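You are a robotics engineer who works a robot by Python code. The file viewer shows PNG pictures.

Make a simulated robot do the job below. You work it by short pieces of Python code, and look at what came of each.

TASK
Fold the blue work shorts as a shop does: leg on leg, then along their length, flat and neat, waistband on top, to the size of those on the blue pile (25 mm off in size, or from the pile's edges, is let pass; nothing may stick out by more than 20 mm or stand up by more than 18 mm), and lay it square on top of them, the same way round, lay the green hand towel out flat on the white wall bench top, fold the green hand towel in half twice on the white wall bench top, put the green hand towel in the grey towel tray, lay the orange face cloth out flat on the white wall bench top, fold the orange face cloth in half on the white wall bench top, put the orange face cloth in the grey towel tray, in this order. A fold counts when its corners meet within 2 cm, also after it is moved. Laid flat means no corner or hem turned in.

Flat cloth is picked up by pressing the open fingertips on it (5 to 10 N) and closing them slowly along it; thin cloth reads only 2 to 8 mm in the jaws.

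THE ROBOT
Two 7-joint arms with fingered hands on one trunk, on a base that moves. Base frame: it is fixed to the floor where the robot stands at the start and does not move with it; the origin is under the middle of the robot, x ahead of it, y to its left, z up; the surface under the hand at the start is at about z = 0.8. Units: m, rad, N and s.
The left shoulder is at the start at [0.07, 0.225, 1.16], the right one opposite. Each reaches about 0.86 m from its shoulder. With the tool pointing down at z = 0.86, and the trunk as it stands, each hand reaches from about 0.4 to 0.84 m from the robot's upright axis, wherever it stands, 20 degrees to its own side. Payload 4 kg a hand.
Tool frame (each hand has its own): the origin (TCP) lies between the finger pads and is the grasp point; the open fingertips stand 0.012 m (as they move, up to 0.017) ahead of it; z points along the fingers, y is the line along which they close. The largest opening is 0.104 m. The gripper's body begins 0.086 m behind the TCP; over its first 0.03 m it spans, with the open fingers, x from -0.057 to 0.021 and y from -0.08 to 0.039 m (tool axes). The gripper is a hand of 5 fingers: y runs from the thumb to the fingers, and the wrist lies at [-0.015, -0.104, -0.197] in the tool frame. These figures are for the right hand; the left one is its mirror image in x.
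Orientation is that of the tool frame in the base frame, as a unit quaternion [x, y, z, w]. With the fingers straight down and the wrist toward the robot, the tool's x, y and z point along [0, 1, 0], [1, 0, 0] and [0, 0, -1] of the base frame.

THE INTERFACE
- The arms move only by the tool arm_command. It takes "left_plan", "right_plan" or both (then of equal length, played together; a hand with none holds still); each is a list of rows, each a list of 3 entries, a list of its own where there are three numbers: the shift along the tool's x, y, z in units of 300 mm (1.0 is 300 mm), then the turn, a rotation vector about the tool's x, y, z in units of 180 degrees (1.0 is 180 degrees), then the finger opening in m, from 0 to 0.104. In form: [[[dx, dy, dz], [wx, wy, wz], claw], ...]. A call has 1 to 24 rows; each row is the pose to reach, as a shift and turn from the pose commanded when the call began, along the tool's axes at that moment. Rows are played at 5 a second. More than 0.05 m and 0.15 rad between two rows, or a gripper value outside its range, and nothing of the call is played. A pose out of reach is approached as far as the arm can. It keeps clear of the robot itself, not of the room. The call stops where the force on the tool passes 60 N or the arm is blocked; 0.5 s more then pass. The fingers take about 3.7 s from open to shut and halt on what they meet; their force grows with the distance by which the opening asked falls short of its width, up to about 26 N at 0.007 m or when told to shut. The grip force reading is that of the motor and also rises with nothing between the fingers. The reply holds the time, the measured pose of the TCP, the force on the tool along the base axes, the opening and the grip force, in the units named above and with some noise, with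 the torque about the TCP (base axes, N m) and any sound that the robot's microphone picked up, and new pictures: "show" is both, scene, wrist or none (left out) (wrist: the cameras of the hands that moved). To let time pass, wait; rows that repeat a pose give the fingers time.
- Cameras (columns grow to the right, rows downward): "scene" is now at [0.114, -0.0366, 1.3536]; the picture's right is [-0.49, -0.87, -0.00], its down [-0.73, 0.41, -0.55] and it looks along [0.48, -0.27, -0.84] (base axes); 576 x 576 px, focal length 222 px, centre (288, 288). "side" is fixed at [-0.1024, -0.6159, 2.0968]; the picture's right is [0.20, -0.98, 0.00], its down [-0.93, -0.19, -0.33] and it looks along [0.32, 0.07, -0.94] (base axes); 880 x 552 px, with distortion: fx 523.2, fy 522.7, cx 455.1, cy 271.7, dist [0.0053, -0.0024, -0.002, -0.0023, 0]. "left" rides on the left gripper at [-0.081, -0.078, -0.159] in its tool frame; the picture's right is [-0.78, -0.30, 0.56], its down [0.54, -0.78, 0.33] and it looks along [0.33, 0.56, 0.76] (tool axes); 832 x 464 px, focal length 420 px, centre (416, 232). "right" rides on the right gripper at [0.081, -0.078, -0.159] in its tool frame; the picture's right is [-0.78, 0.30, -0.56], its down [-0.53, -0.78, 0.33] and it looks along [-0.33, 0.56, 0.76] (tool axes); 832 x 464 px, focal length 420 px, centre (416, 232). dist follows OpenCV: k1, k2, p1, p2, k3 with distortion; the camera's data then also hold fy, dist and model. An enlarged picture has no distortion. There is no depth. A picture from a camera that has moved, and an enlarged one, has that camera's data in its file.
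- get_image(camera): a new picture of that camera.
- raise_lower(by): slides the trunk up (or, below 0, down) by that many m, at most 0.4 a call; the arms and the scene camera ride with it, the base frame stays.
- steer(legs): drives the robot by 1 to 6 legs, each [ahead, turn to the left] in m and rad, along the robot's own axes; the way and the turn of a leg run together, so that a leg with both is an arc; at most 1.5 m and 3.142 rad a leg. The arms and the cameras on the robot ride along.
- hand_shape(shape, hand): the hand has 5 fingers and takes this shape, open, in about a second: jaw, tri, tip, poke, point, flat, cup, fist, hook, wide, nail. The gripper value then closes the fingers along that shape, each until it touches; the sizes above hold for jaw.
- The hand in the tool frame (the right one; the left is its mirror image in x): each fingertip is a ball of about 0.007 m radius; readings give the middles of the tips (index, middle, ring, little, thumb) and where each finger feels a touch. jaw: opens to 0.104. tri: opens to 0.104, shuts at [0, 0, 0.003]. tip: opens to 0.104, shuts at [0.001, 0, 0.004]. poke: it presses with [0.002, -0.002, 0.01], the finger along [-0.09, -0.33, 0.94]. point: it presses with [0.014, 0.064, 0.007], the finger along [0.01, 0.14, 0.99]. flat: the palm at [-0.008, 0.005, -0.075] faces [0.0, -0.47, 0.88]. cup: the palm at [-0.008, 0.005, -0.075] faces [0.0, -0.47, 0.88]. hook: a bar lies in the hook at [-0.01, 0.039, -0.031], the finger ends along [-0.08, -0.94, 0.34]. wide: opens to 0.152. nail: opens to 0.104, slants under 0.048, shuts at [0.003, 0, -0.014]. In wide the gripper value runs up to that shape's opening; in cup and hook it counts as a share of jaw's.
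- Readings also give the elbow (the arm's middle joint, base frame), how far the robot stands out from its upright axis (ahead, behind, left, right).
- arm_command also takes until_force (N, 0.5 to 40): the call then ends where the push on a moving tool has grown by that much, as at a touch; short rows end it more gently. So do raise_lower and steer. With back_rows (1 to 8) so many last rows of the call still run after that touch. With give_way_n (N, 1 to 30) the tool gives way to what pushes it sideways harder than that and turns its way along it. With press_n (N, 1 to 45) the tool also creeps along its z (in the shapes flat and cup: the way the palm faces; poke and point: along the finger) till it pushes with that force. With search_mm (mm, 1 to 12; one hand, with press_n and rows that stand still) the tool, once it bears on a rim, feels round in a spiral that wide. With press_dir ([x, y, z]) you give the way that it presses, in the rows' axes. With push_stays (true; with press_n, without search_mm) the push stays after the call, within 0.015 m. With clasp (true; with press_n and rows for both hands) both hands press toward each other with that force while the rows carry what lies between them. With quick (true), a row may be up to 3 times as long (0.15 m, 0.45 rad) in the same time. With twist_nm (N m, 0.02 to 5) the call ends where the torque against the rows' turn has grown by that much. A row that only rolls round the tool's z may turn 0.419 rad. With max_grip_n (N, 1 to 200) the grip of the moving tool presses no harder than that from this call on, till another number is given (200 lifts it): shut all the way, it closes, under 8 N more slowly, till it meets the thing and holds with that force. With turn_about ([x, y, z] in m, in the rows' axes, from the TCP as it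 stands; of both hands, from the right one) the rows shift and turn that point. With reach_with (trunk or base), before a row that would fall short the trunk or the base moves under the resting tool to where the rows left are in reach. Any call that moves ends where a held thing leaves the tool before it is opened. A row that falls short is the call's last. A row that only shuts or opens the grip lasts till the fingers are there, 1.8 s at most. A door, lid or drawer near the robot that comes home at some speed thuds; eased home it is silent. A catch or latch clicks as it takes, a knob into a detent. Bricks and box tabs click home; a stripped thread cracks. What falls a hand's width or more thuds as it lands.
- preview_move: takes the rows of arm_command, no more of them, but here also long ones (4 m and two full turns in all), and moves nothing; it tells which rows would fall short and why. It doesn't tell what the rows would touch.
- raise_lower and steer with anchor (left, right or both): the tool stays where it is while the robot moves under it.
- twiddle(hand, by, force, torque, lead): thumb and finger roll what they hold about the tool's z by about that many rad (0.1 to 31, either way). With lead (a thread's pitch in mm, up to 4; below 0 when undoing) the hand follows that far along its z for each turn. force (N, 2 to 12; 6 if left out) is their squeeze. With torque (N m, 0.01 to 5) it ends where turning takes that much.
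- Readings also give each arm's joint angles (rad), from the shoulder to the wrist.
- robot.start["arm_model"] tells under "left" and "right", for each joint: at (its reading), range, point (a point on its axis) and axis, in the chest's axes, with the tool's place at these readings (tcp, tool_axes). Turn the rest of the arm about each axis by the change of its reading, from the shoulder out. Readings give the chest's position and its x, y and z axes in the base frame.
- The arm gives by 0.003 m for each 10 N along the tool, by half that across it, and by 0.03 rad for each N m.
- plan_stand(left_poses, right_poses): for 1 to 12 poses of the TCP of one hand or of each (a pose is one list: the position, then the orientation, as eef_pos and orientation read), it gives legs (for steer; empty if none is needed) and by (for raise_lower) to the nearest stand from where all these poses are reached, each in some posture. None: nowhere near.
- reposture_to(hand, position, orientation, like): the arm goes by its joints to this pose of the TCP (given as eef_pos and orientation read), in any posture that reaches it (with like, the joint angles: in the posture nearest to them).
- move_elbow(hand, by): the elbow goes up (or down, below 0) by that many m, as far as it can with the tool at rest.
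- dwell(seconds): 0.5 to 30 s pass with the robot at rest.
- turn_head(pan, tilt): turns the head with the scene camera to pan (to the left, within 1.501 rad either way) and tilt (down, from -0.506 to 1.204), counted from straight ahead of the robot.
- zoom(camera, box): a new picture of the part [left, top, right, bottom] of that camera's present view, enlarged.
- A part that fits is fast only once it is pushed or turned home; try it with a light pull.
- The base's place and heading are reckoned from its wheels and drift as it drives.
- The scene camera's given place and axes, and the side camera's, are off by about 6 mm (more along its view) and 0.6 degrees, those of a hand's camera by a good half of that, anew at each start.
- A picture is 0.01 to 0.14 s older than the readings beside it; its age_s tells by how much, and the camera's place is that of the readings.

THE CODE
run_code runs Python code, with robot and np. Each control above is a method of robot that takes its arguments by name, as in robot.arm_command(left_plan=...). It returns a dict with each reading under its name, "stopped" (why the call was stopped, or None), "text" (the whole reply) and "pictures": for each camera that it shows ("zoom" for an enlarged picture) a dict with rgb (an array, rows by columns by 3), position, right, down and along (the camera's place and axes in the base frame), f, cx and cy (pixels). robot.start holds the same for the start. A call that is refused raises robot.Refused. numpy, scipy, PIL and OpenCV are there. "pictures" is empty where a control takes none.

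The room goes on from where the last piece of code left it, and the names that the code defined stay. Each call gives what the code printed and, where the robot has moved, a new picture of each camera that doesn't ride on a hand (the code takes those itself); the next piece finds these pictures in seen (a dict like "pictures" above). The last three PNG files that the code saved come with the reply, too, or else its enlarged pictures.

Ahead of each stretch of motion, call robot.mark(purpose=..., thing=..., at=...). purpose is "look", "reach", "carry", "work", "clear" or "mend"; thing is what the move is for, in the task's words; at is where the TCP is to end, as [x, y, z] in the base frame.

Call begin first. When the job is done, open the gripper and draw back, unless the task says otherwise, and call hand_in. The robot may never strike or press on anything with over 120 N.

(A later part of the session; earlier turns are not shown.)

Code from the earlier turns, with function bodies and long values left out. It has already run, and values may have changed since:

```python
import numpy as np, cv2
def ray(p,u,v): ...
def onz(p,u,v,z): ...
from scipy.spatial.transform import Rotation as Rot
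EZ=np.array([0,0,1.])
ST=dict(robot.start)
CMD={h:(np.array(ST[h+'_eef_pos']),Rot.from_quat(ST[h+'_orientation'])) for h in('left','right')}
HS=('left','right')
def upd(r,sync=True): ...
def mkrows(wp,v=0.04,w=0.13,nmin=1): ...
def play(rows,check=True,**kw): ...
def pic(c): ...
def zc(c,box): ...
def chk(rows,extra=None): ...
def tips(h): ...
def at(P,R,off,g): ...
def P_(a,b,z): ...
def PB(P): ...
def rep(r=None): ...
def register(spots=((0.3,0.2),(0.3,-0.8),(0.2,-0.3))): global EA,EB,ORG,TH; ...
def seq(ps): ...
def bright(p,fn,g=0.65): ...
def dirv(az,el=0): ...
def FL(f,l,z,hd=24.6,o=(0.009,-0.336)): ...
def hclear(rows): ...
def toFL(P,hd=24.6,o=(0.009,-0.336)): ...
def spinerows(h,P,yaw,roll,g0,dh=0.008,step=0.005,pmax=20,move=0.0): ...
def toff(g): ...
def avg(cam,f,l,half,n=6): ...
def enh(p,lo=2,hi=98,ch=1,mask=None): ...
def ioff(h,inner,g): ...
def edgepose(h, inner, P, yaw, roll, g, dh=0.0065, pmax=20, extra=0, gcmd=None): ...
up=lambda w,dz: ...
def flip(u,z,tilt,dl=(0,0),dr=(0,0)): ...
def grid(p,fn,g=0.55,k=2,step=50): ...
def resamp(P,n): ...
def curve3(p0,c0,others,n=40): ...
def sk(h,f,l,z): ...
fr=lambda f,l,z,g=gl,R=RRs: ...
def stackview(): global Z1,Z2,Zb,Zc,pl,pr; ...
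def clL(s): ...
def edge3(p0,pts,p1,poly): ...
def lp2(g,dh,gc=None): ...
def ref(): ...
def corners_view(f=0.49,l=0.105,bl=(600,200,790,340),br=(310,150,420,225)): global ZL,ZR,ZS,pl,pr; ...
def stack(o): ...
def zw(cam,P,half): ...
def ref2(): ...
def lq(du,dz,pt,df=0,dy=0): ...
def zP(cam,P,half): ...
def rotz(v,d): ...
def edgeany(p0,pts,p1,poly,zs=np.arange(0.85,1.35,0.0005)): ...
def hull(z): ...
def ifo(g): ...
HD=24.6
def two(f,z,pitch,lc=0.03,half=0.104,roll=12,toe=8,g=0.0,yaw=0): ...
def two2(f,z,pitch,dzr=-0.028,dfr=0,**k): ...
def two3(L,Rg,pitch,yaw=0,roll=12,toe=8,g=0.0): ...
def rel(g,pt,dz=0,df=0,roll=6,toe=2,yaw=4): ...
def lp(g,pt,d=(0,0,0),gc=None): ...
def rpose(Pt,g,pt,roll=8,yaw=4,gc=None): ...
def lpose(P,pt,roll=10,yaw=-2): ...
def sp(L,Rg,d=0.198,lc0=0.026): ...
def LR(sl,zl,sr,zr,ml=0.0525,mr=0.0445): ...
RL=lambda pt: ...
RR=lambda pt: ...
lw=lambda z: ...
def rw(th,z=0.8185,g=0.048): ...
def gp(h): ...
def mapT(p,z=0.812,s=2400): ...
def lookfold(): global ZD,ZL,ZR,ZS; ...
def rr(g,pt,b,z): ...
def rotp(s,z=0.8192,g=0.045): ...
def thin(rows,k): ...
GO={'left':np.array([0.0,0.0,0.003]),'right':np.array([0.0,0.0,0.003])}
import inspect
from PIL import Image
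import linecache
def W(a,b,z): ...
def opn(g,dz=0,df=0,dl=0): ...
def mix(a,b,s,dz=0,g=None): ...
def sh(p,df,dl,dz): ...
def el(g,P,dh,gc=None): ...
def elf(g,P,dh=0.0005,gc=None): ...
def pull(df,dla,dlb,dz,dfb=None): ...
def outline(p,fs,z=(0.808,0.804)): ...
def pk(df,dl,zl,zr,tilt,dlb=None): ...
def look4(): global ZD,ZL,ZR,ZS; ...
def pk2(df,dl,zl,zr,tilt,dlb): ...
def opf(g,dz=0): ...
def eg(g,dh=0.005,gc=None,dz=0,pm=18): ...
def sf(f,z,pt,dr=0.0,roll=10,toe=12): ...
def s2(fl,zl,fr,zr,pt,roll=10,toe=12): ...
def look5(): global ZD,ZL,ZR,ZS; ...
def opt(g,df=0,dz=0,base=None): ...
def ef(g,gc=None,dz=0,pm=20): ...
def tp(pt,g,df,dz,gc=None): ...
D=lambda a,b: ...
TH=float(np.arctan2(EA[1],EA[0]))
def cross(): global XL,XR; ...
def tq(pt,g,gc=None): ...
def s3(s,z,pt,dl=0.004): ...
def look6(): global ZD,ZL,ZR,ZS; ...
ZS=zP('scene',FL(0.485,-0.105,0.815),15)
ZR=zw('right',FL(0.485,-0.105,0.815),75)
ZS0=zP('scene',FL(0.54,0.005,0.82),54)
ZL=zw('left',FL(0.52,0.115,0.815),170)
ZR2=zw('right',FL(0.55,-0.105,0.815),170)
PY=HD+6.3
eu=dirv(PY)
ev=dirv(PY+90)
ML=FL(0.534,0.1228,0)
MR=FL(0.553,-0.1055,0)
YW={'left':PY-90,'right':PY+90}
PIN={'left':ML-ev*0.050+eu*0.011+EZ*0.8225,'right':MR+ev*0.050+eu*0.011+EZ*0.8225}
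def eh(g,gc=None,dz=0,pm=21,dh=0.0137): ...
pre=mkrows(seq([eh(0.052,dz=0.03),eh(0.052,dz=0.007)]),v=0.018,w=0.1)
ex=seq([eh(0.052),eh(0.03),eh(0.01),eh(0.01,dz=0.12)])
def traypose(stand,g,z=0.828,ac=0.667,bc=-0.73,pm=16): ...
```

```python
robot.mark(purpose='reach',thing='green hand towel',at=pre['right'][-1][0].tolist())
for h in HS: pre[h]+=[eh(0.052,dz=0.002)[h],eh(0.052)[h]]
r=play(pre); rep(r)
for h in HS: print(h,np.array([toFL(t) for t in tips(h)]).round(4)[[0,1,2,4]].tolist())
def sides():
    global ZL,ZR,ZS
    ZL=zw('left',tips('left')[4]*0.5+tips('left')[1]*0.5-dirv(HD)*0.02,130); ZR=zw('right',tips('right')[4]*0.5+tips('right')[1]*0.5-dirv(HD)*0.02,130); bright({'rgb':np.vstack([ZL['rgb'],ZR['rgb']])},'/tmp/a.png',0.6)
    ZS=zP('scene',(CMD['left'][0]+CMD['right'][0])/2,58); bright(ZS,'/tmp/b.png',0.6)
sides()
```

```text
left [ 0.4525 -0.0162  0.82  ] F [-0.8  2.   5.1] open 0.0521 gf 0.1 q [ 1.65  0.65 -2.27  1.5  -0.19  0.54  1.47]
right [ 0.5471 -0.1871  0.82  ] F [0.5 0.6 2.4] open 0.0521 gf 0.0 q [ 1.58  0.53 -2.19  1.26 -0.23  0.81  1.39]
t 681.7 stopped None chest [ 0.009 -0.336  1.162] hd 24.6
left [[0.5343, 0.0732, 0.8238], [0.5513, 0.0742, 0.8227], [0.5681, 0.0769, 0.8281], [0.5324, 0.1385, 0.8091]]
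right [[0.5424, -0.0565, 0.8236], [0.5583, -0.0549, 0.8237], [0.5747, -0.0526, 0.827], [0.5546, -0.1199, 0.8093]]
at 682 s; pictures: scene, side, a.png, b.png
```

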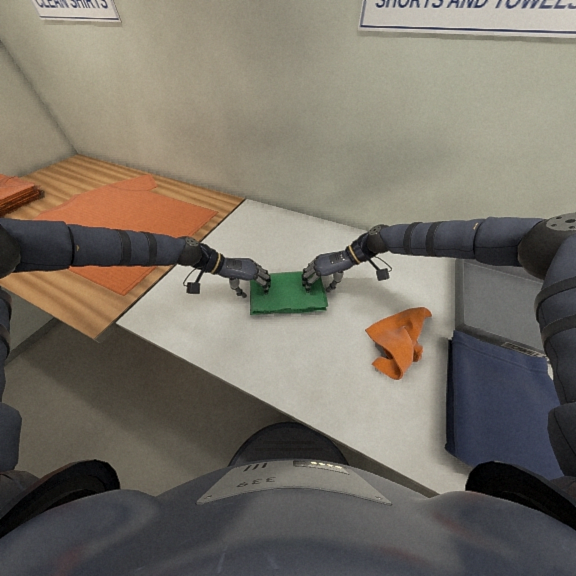

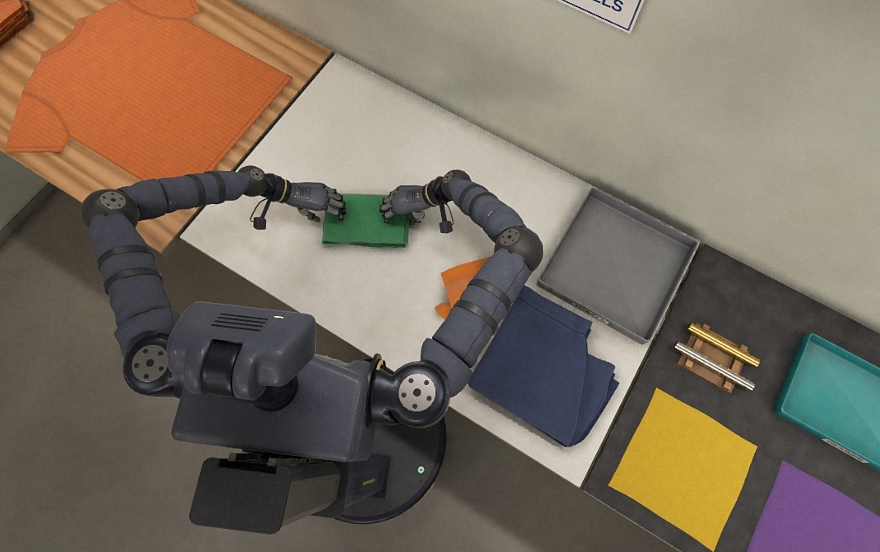

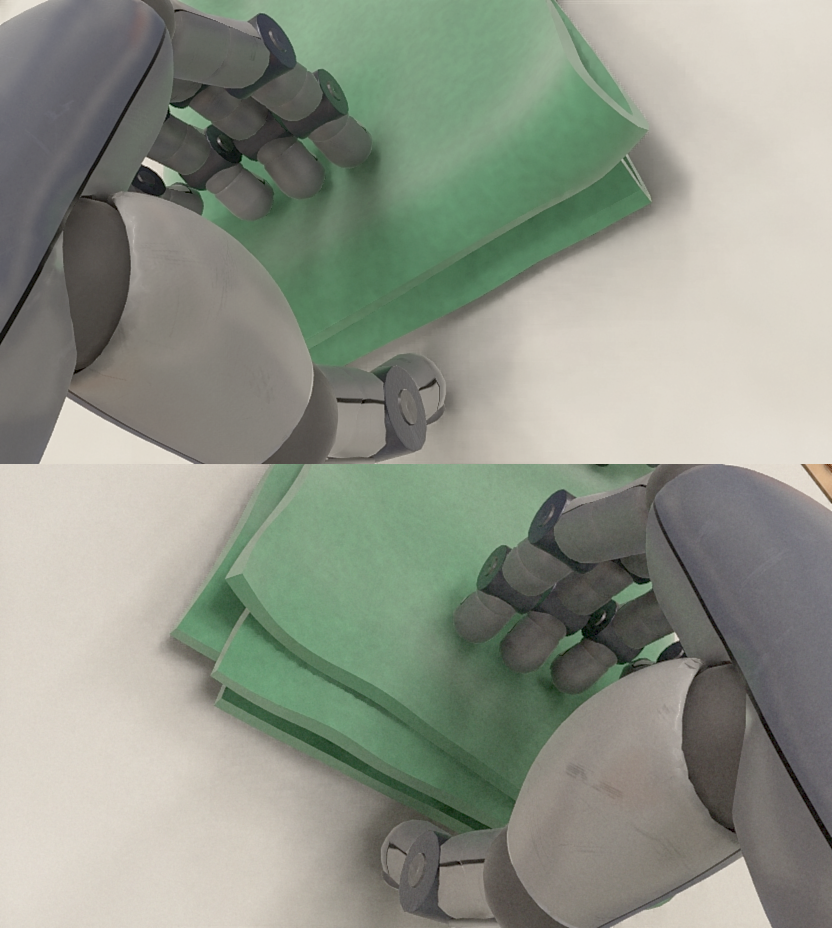

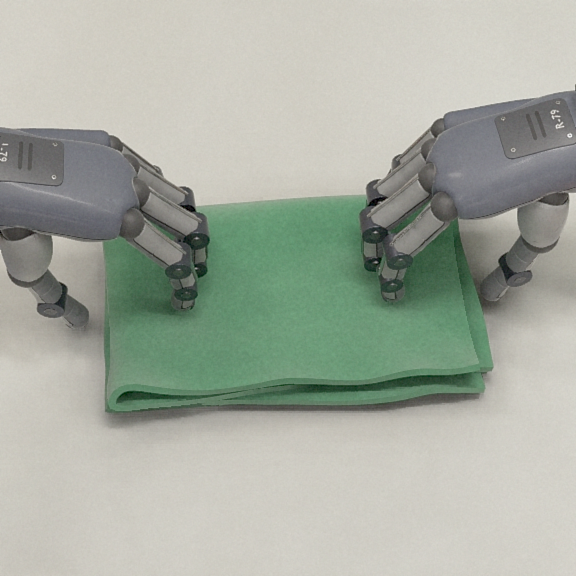

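```python
for h in HS: PIN[h]=PIN[h]-EZ*0.003
def eh(g,gc=None,dz=0,pm=21,dh=0.0105): return {h:edgepose(h,'f',PIN[h]+EZ*dz,YW[h],0,g,dh=dh,pmax=pm,gcmd=gc) for h in HS}
robot.mark(purpose='reach',thing='green hand towel',at=eh(0.01)['right'][0].tolist())
r=play(seq([eh(g) for g in (0.052,0.047,0.042,0.037,0.032,0.027)])); rep(r)
for h in HS: print(h,np.array([toFL(t) for t in tips(h)]).round(4)[[0,1,2,4]].tolist())
sides()
```

```text
left [ 0.4585 -0.0264  0.8189] F [1.6 1.1 3.1] open 0.0228 gf 4.3 q [ 1.58  0.67 -2.19  1.47 -0.16  0.55  1.41]
right [ 0.541  -0.1765  0.8205] F [-0.3  0.1  5.4] open 0.0201 gf 4.9 q [ 1.54  0.53 -2.14  1.24 -0.2   0.83  1.35]
t 683.4 stopped None chest [ 0.009 -0.336  1.162] hd 24.6
left [[0.5333, 0.0765, 0.8207], [0.5515, 0.0763, 0.8219], [0.5678, 0.0804, 0.8231], [0.5351, 0.0987, 0.8181]]
right [[0.5437, -0.0612, 0.8223], [0.5591, -0.0578, 0.8219], [0.5755, -0.0579, 0.8244], [0.5489, -0.0808, 0.8202]]
at 684 s; pictures: scene, side, a.png, b.png
```

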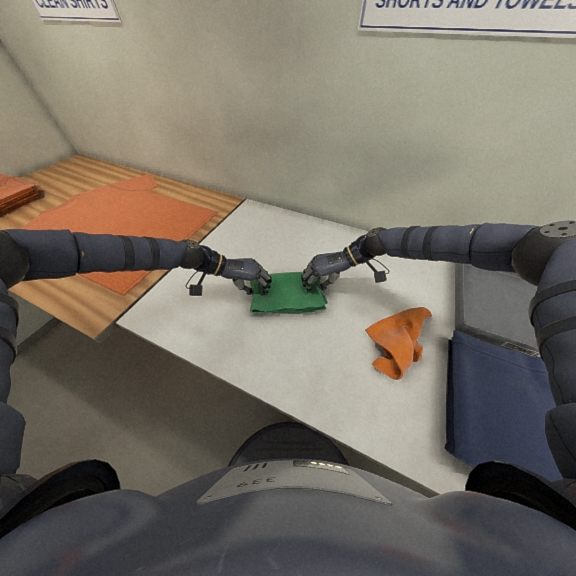

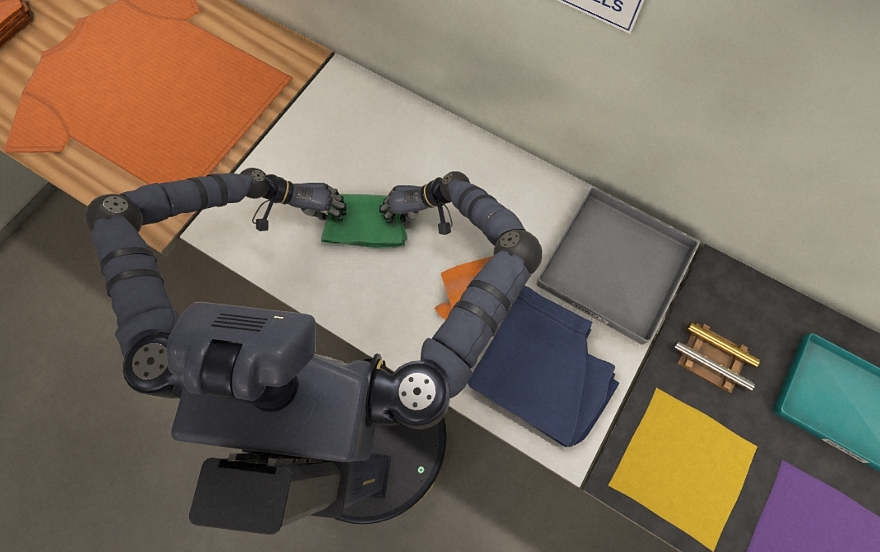

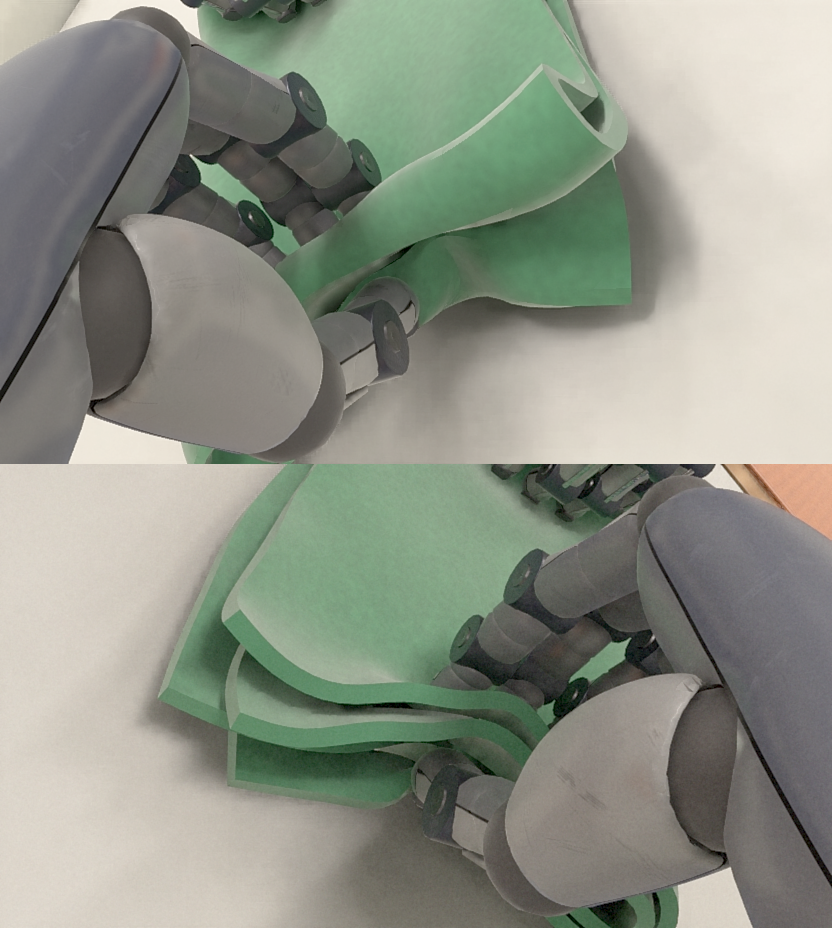

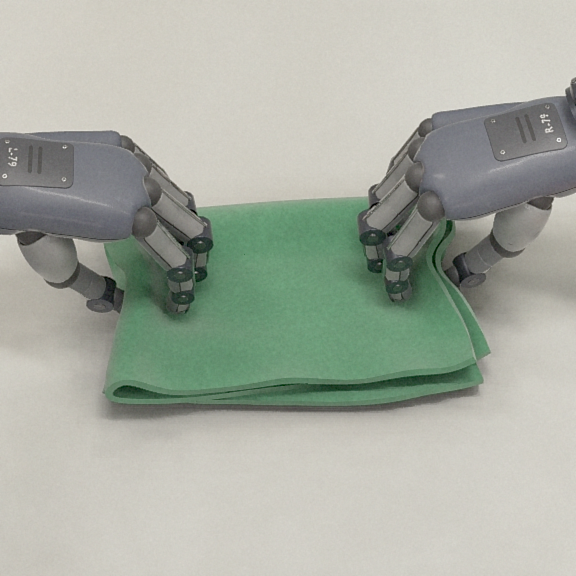

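```python
a=zw('right',tips('right')[4]-dirv(HD)*0.012,55); bright(a,'/tmp/a.png',0.5)
b=zw('left',tips('left')[4]-dirv(HD)*0.012,55); bright(b,'/tmp/b.png',0.5)
c=zP('side',FL(0.55,-0.09,0.82),16); bright(c,'/tmp/c.png',0.55)
print(ST['text'][-900:])
```

```text
right_eef_pos: [0.4471, -0.367, 0.8205]
right_orientation: [-0.083, 0.986, 0.142, -0.012]
right_force: [-0.2, 0.2, 5.4]
right_torque: [0.05, -0.12, 0.07]
right_opening: 0.0201
right_gripper_force: 4.9
right_shape: jaw
right_fingertips: [[0.0047, 0.0158, 0.0028], [-0.011, 0.0173, 0.0036], [-0.0273, 0.0162, 0.0007], [-0.0433, 0.0174, -0.0115], [0.0017, -0.0041, -0.0009]]
right_joint angles: [1.541, 0.531, -2.145, 1.243, -0.201, 0.829, 1.347]
right_elbow: [0.278, -0.678, 1.142]
left joints allow a turn about the tool's z of: [4.887, -3.491]
right joints allow a turn about the tool's z of: [4.189, -6.283]
trunk travel left (down, up): [-0.657, 0.283]
robot x, y, heading: [-0.1036, -0.3237, 0.058]
stands out: [0.63, 0.27, 0.5, 0.46]
chest position: [-0.1069, -0.3222, 1.1618]
chest axes: [[0.9983, 0.0577, 0.0007], [-0.0577, 0.9983, -0.0002], [-0.0007, 0.0001, 1.0]]
head pan, tilt: [0.0, 0.901]
at 684 s; pictures: a.png, b.png, c.png
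```

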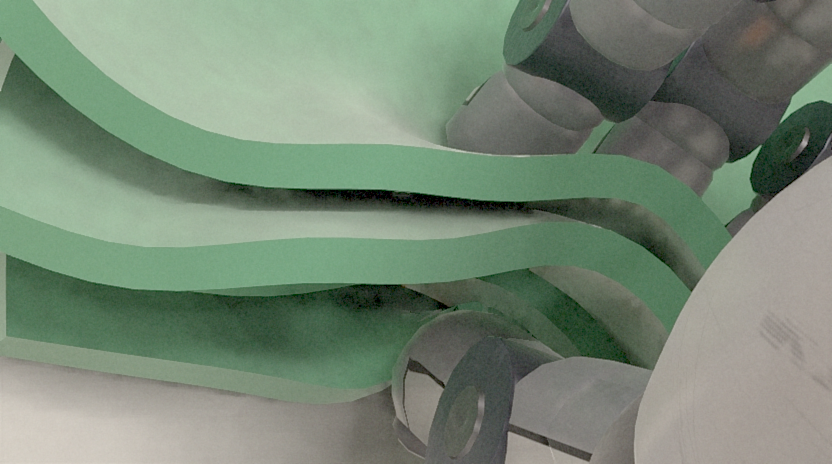

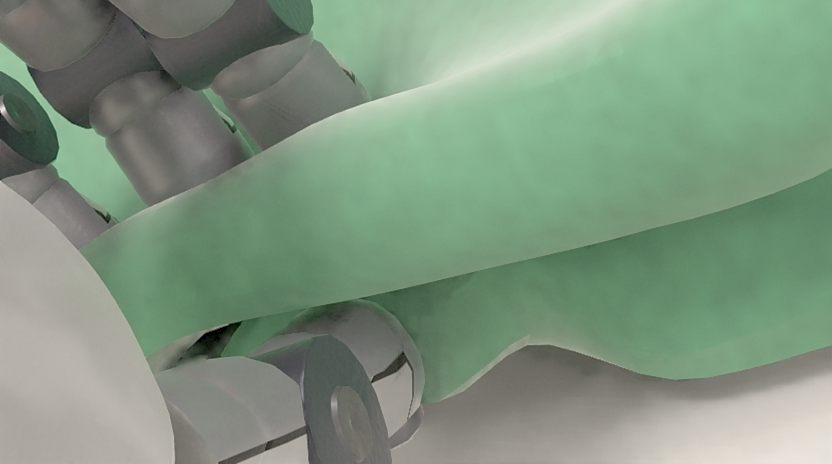

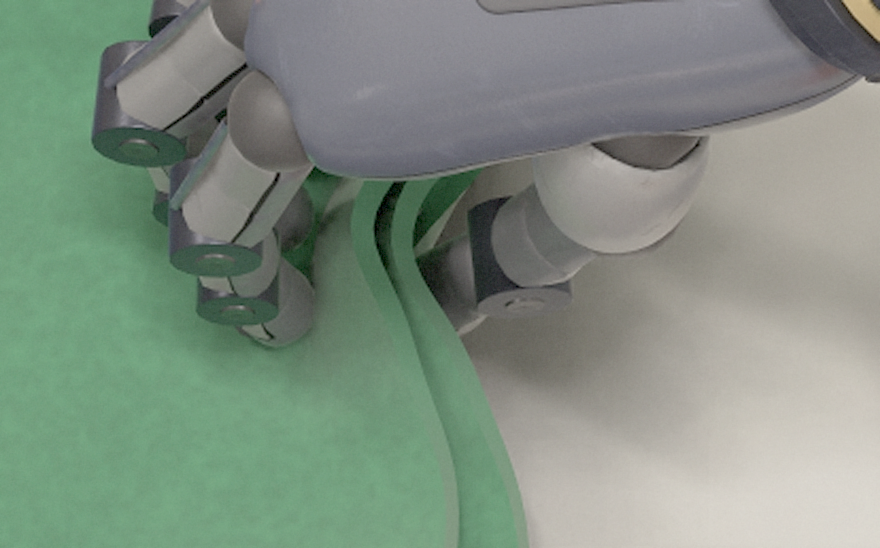

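```python
ps=[eh(0.022,gc=0.018),eh(0.018,gc=0.010),eh(0.016,gc=0.0,dz=0.001)]+[eh(0.016,gc=0.0,dz=0.002)]*3
r=play(seq(ps)); rep(r)
for h in HS: print(h,np.array([toFL(t) for t in tips(h)]).round(4)[[0,1,2,4]].tolist())
H0={h:(CMD[h][0].copy(),CMD[h][1],0.0) for h in HS}
def lift(dz,inn=0.0): return {h:(H0[h][0]+EZ*dz-ev*s*inn,H0[h][1],0.0) for h,s in (('left',1),('right',-1))}
robot.mark(purpose='carry',thing='green hand towel',at=lift(0.05)['right'][0].tolist())
r=play(seq([lift(0.004),lift(0.011,0.001),lift(0.02,0.002),lift(0.03,0.003),lift(0.04,0.004),lift(0.048,0.004)])); rep(r)
sides()
c=zP('side',FL(0.55,0.0,0.85),40); bright(c,'/tmp/c.png',0.55)
```

```text
left [ 0.4614 -0.0309  0.8203] F [1.3 1.8 1. ] open 0.011 gf 26.3 q [ 1.52  0.69 -2.12  1.46 -0.13  0.58  1.34]
right [ 0.5384 -0.1724  0.8215] F [ 1.3 -1.   2.6] open 0.0099 gf 26.1 q [ 1.49  0.55 -2.09  1.22 -0.16  0.87  1.3 ]
t 686.0 stopped None chest [ 0.009 -0.336  1.162] hd 24.6
left [[0.5322, 0.0734, 0.821], [0.5496, 0.0747, 0.8229], [0.5662, 0.0807, 0.8231], [0.5371, 0.0924, 0.8173]]
right [[0.5406, -0.0602, 0.8216], [0.5578, -0.0576, 0.824], [0.5763, -0.0589, 0.8246], [0.5475, -0.0787, 0.8174]]
left [ 0.4632 -0.0343  0.867 ] F [ 0.1  2.1 -0.8] open 0.0106 gf 26.1 q [ 1.65  0.71 -2.16  1.54 -0.15  0.57  1.44]
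right [ 0.5359 -0.1684  0.8684] F [ 1.   0.7 -1.3] open 0.0053 gf 26.1 q [ 1.6   0.57 -2.1   1.3  -0.18  0.86  1.39]
t 687.9 stopped None chest [ 0.01  -0.336  1.162] hd 24.6
at 688 s; pictures: scene, side, a.png, b.png, c.png
```

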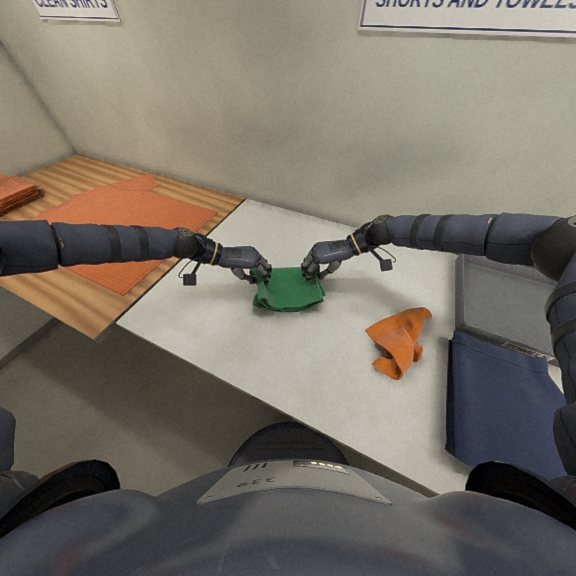

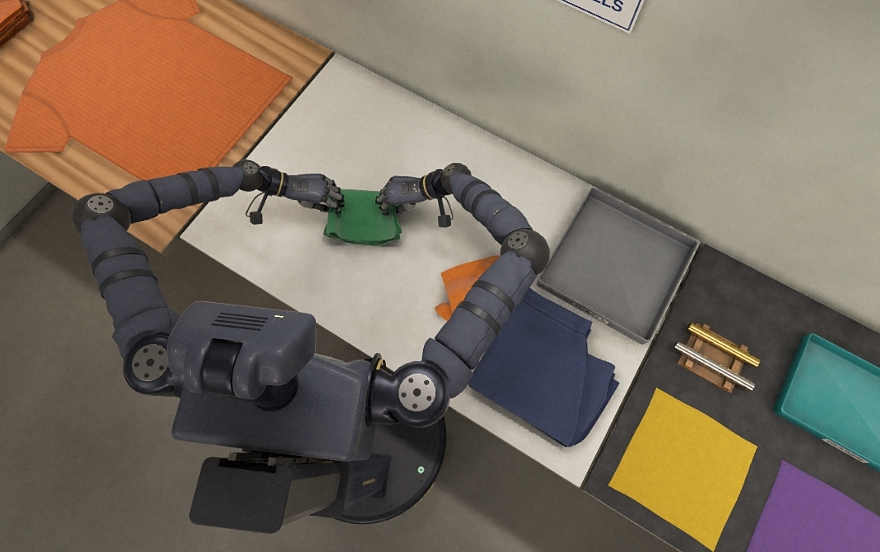

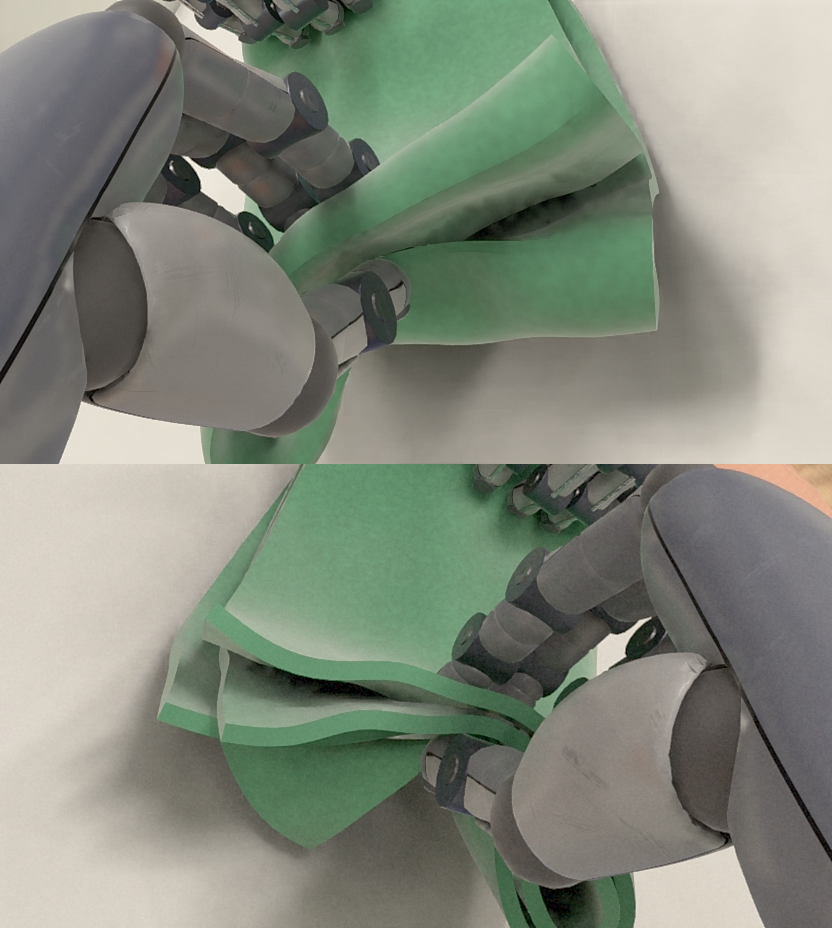

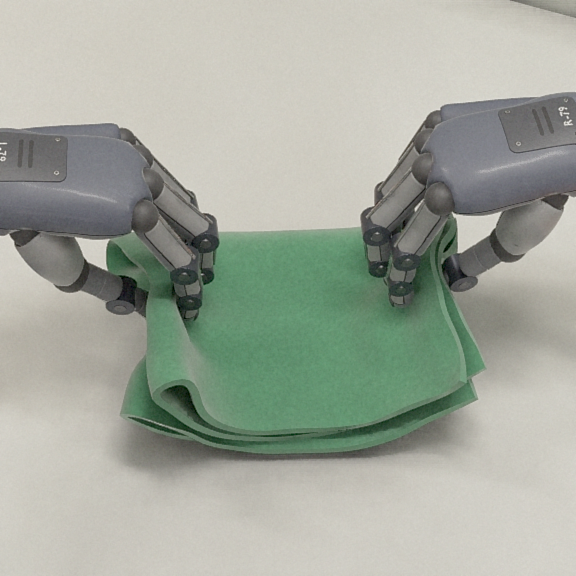

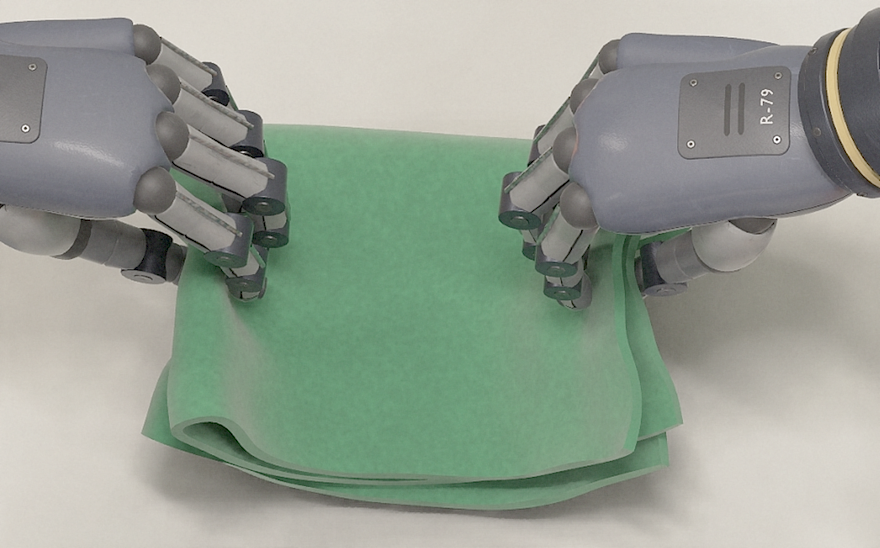

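```python
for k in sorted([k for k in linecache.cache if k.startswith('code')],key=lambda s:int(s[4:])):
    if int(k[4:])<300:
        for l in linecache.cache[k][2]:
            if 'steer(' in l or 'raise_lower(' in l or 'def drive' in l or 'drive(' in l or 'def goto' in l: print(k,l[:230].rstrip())
o,d=ray(ZR,312,848-464); c0=tips('right')[4]+ev*0.007
for t in np.arange(0.2,0.30,0.01): X=o+d*t; print(round(t,2),toFL(X).round(3),round(np.linalg.norm(X-c0),3))
```

```text
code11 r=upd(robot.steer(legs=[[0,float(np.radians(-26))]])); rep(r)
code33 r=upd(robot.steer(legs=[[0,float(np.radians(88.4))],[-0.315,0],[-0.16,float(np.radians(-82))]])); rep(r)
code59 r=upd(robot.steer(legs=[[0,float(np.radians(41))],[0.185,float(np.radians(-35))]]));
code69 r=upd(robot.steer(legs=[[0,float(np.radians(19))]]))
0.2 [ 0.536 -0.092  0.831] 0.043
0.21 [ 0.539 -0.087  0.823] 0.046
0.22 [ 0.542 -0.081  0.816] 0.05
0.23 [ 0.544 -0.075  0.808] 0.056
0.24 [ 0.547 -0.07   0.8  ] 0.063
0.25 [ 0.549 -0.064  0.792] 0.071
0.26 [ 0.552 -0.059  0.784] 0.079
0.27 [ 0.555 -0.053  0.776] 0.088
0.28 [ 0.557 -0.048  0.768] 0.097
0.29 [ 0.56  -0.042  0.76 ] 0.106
at 688 s; pictures: none, as the robot has not moved
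```

```python
p=robot.start['pictures']['scene']; Image.fromarray(np.clip((p['rgb']/255.)**0.55*255,0,255).astype(np.uint8)).resize((1152,1152),Image.BICUBIC).save('/tmp/a.png')
c=zc('side',[400,380,680,552]); bright(c,'/tmp/b.png',0.45); ZB=c
c2=zc('scene',[0,290,290,576]); bright(c2,'/tmp/c.png',0.45); ZB2=c2
print(PB(p['position']),PB(c['position']))
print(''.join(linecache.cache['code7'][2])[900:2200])
```

```text
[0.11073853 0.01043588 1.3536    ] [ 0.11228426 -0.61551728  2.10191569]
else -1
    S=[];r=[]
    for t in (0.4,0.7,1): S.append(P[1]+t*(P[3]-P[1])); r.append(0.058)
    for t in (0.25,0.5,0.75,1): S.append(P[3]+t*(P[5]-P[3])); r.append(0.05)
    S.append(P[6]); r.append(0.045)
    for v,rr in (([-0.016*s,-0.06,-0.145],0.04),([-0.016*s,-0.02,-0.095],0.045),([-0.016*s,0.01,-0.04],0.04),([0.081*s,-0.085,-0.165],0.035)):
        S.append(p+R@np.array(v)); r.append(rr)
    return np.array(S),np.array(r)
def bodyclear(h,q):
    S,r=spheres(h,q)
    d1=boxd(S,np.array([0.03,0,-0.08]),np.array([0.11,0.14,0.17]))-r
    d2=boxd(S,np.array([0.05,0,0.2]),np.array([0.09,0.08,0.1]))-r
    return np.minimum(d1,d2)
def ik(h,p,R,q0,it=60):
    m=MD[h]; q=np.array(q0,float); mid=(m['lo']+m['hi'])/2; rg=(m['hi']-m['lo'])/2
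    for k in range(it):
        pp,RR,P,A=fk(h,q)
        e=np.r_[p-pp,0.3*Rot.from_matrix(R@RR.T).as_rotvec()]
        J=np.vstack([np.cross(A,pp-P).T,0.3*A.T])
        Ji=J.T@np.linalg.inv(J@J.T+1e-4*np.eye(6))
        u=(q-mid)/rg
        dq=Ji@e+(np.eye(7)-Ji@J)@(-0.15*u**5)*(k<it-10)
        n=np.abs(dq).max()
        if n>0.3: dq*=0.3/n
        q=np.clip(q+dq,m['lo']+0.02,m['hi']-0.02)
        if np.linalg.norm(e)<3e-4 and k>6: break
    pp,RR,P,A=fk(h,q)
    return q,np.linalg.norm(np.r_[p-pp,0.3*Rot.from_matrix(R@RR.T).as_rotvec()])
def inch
at 688 s; pictures: a.png, b.png, c.png
```

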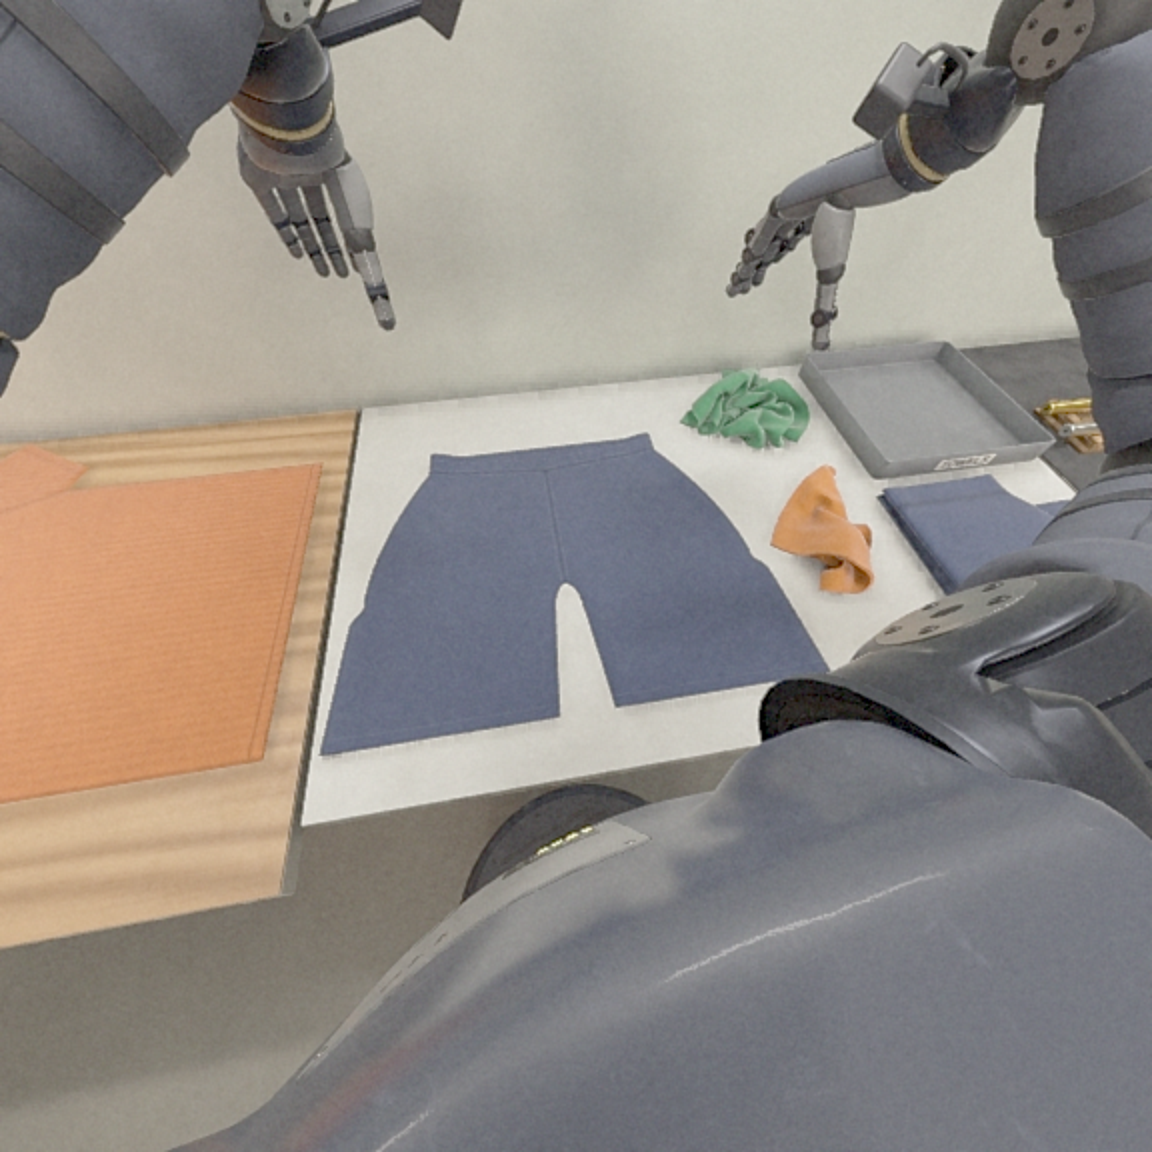

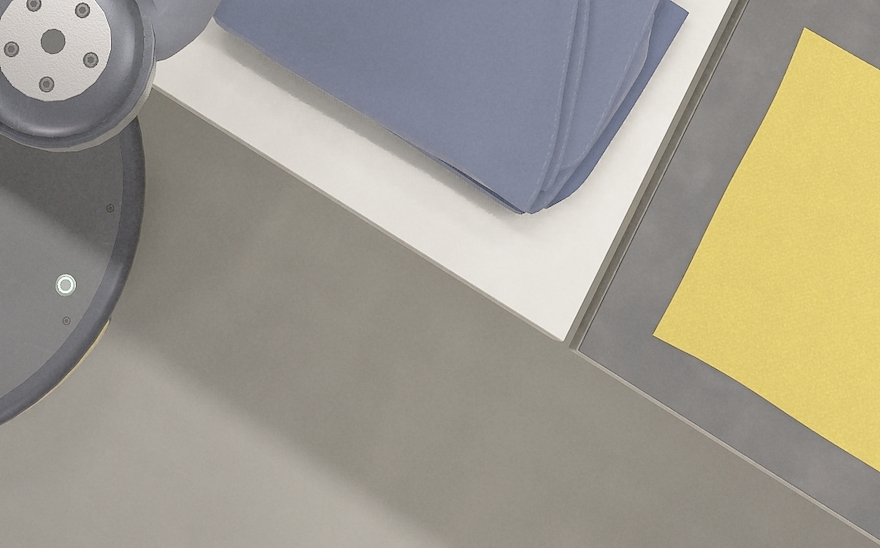

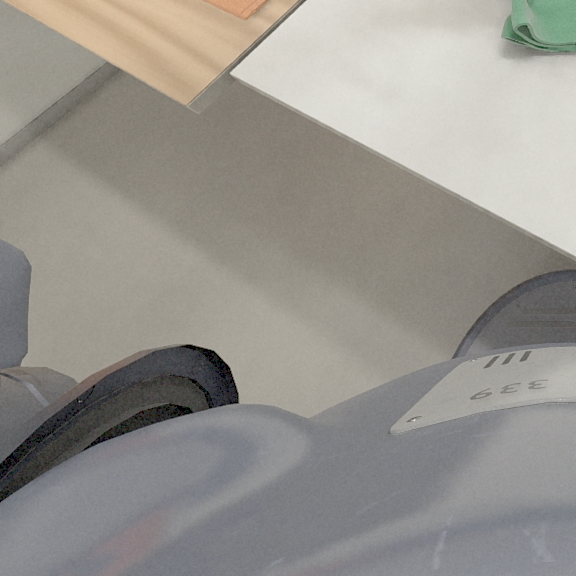

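```python
for h in HS:
    t=np.array(ST[h+'_fingertips']); GO[h]=t[0]*0.25+t[1]*0.25+t[4]*0.5
GC={h:gp(h) for h in HS}; CC0=(GC['left']+GC['right'])/2; RC={h:CMD[h][1] for h in HS}
print(toFL(GC['left']),toFL(GC['right']),np.linalg.norm(GC['left']-GC['right']))
# grip poses in the packet's own frame (axis eu ahead), so that they can be placed anywhere
Rp0=Rot.from_rotvec(EZ*np.arctan2(eu[1],eu[0]))
REL={h:(Rp0.inv().apply(GC[h]-CC0),Rp0.inv()*RC[h]) for h in HS}
def pack(C,yaw,spread=0.0,tilt=0.0,dp=0.0,g=0.0):
    e=dirv(yaw); Rp=Rot.from_rotvec(EZ*np.arctan2(e[1],e[0]))*Rot.from_rotvec([0,-np.radians(tilt),0]); o={}
    for h,s in (('left',1),('right',-1)):
        R=Rp*Rot.from_rotvec([-s*np.radians(dp),0,0])*REL[h][1]
        o[h]=at(C+Rp.apply(REL[h][0]+np.array([0,s*spread,0])),R,GO[h],g)
    return o
print({h:np.linalg.norm(pack(CC0,PY)[h][0]-CMD[h][0]) for h in HS},{h:REL[h][0].round(4) for h in HS})
WP=[pack(CC0+EZ*0.04,PY-2),pack(FL(0.565,0.0,0.958),HD)]
rows=mkrows(seq(WP),v=0.014,w=0.05); t=chk(rows); print(len(rows['left']),t); assert 'every row' in t
robot.mark(purpose='carry',thing='green hand towel',at=WP[-1]['right'][0].tolist())
r=play(rows); rep(r)
ZL=pic('left'); ZR=pic('right'); bright({'rgb':np.vstack([ZL['rgb'],ZR['rgb']])},'/tmp/a.png',0.6)
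ZS=zP('scene',FL(0.56,0,0.93),62); bright(ZS,'/tmp/b.png',0.6)
```

```text
[0.53917192 0.07891504 0.8670187 ] [ 0.55140209 -0.06437098  0.86520072] 0.14381851386823014
{'left': np.float64(2.7755575615628914e-17), 'right': np.float64(0.0)} {'left': array([0.0018, 0.0719, 0.0009]), 'right': array([-0.0018, -0.0719, -0.0009])}
8 every row is in reach
left [ 0.4917 -0.0297  0.959 ] F [-0.   1.9 -0.7] open 0.0106 gf 25.9 q [ 1.81  0.64 -2.14  1.41 -0.15  0.82  1.56]
right [ 0.5504 -0.1697  0.9605] F [-0.7 -0.3 -0.4] open 0.0053 gf 26.2 q [ 1.8   0.65 -2.12  1.43 -0.18  0.82  1.58]
t 690.5 stopped None chest [ 0.01  -0.336  1.162] hd 24.6
at 691 s; pictures: scene, side, a.png, b.png
```

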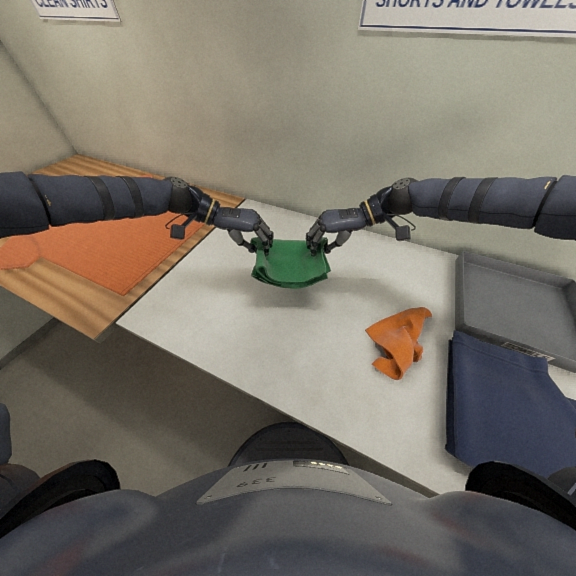

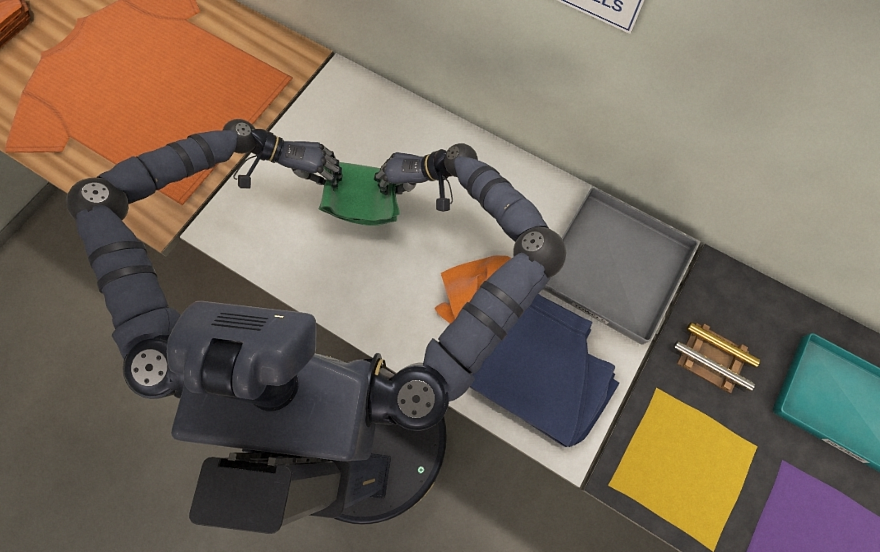

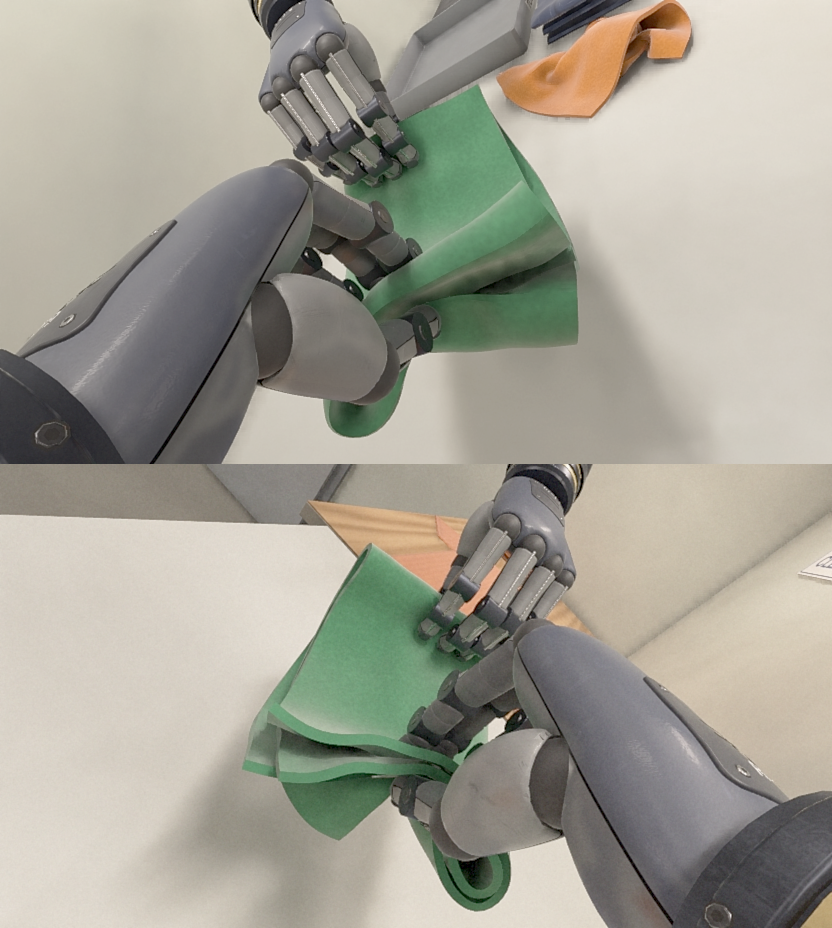

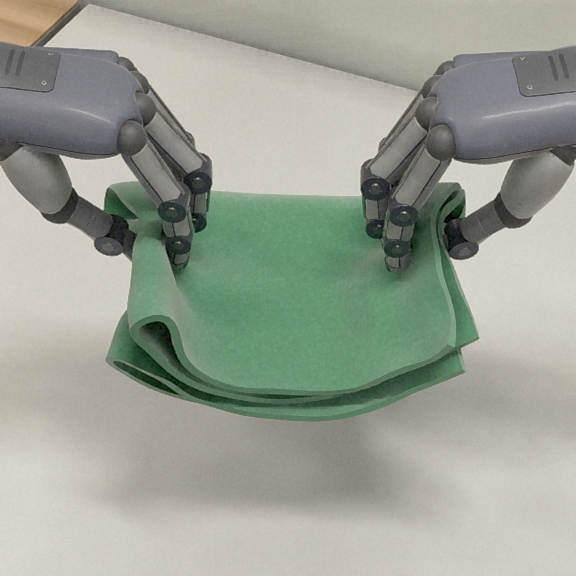

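```python
robot.mark(purpose='carry',thing='green hand towel',at=P_(0.60,-0.79,0.96).tolist())
r=upd(robot.steer(legs=[[0,float(np.radians(93.8-24.6))],[-0.385,0],[0,float(np.radians(-93.8))]])); rep(r)
register(spots=((0.3,-0.3),(0.3,-0.85),(0.5,-0.9)))
x_,y_,h_=ST['robot x, y, heading']; print(PB([x_,y_,0]),np.degrees(h_-TH))
ZL=pic('left'); ZR=pic('right'); bright({'rgb':np.vstack([ZL['rgb'],ZR['rgb']])},'/tmp/a.png',0.6)
```

```text
left [ 0.5977 -0.6427  0.9585] F [ 1.9  1.2 -0.1] open 0.0087 gf 26.0 q [ 1.81  0.64 -2.14  1.41 -0.15  0.82  1.56]
right [ 0.5898 -0.7939  0.9601] F [ 0.9 -0.3  0.5] open 0.0027 gf 25.6 q [ 1.8   0.65 -2.12  1.43 -0.18  0.81  1.59]
t 700.3 stopped None chest [ 0.031 -0.71   1.162] hd -1.0
reg [0.0001 0.01   0.0038] {'F': 57, 'L': 0, 'R': 63} 0.0002
[ 0.02668553 -0.72093527  0.        ] -1.2247832634875702
at 700 s; pictures: scene, side, a.png
```

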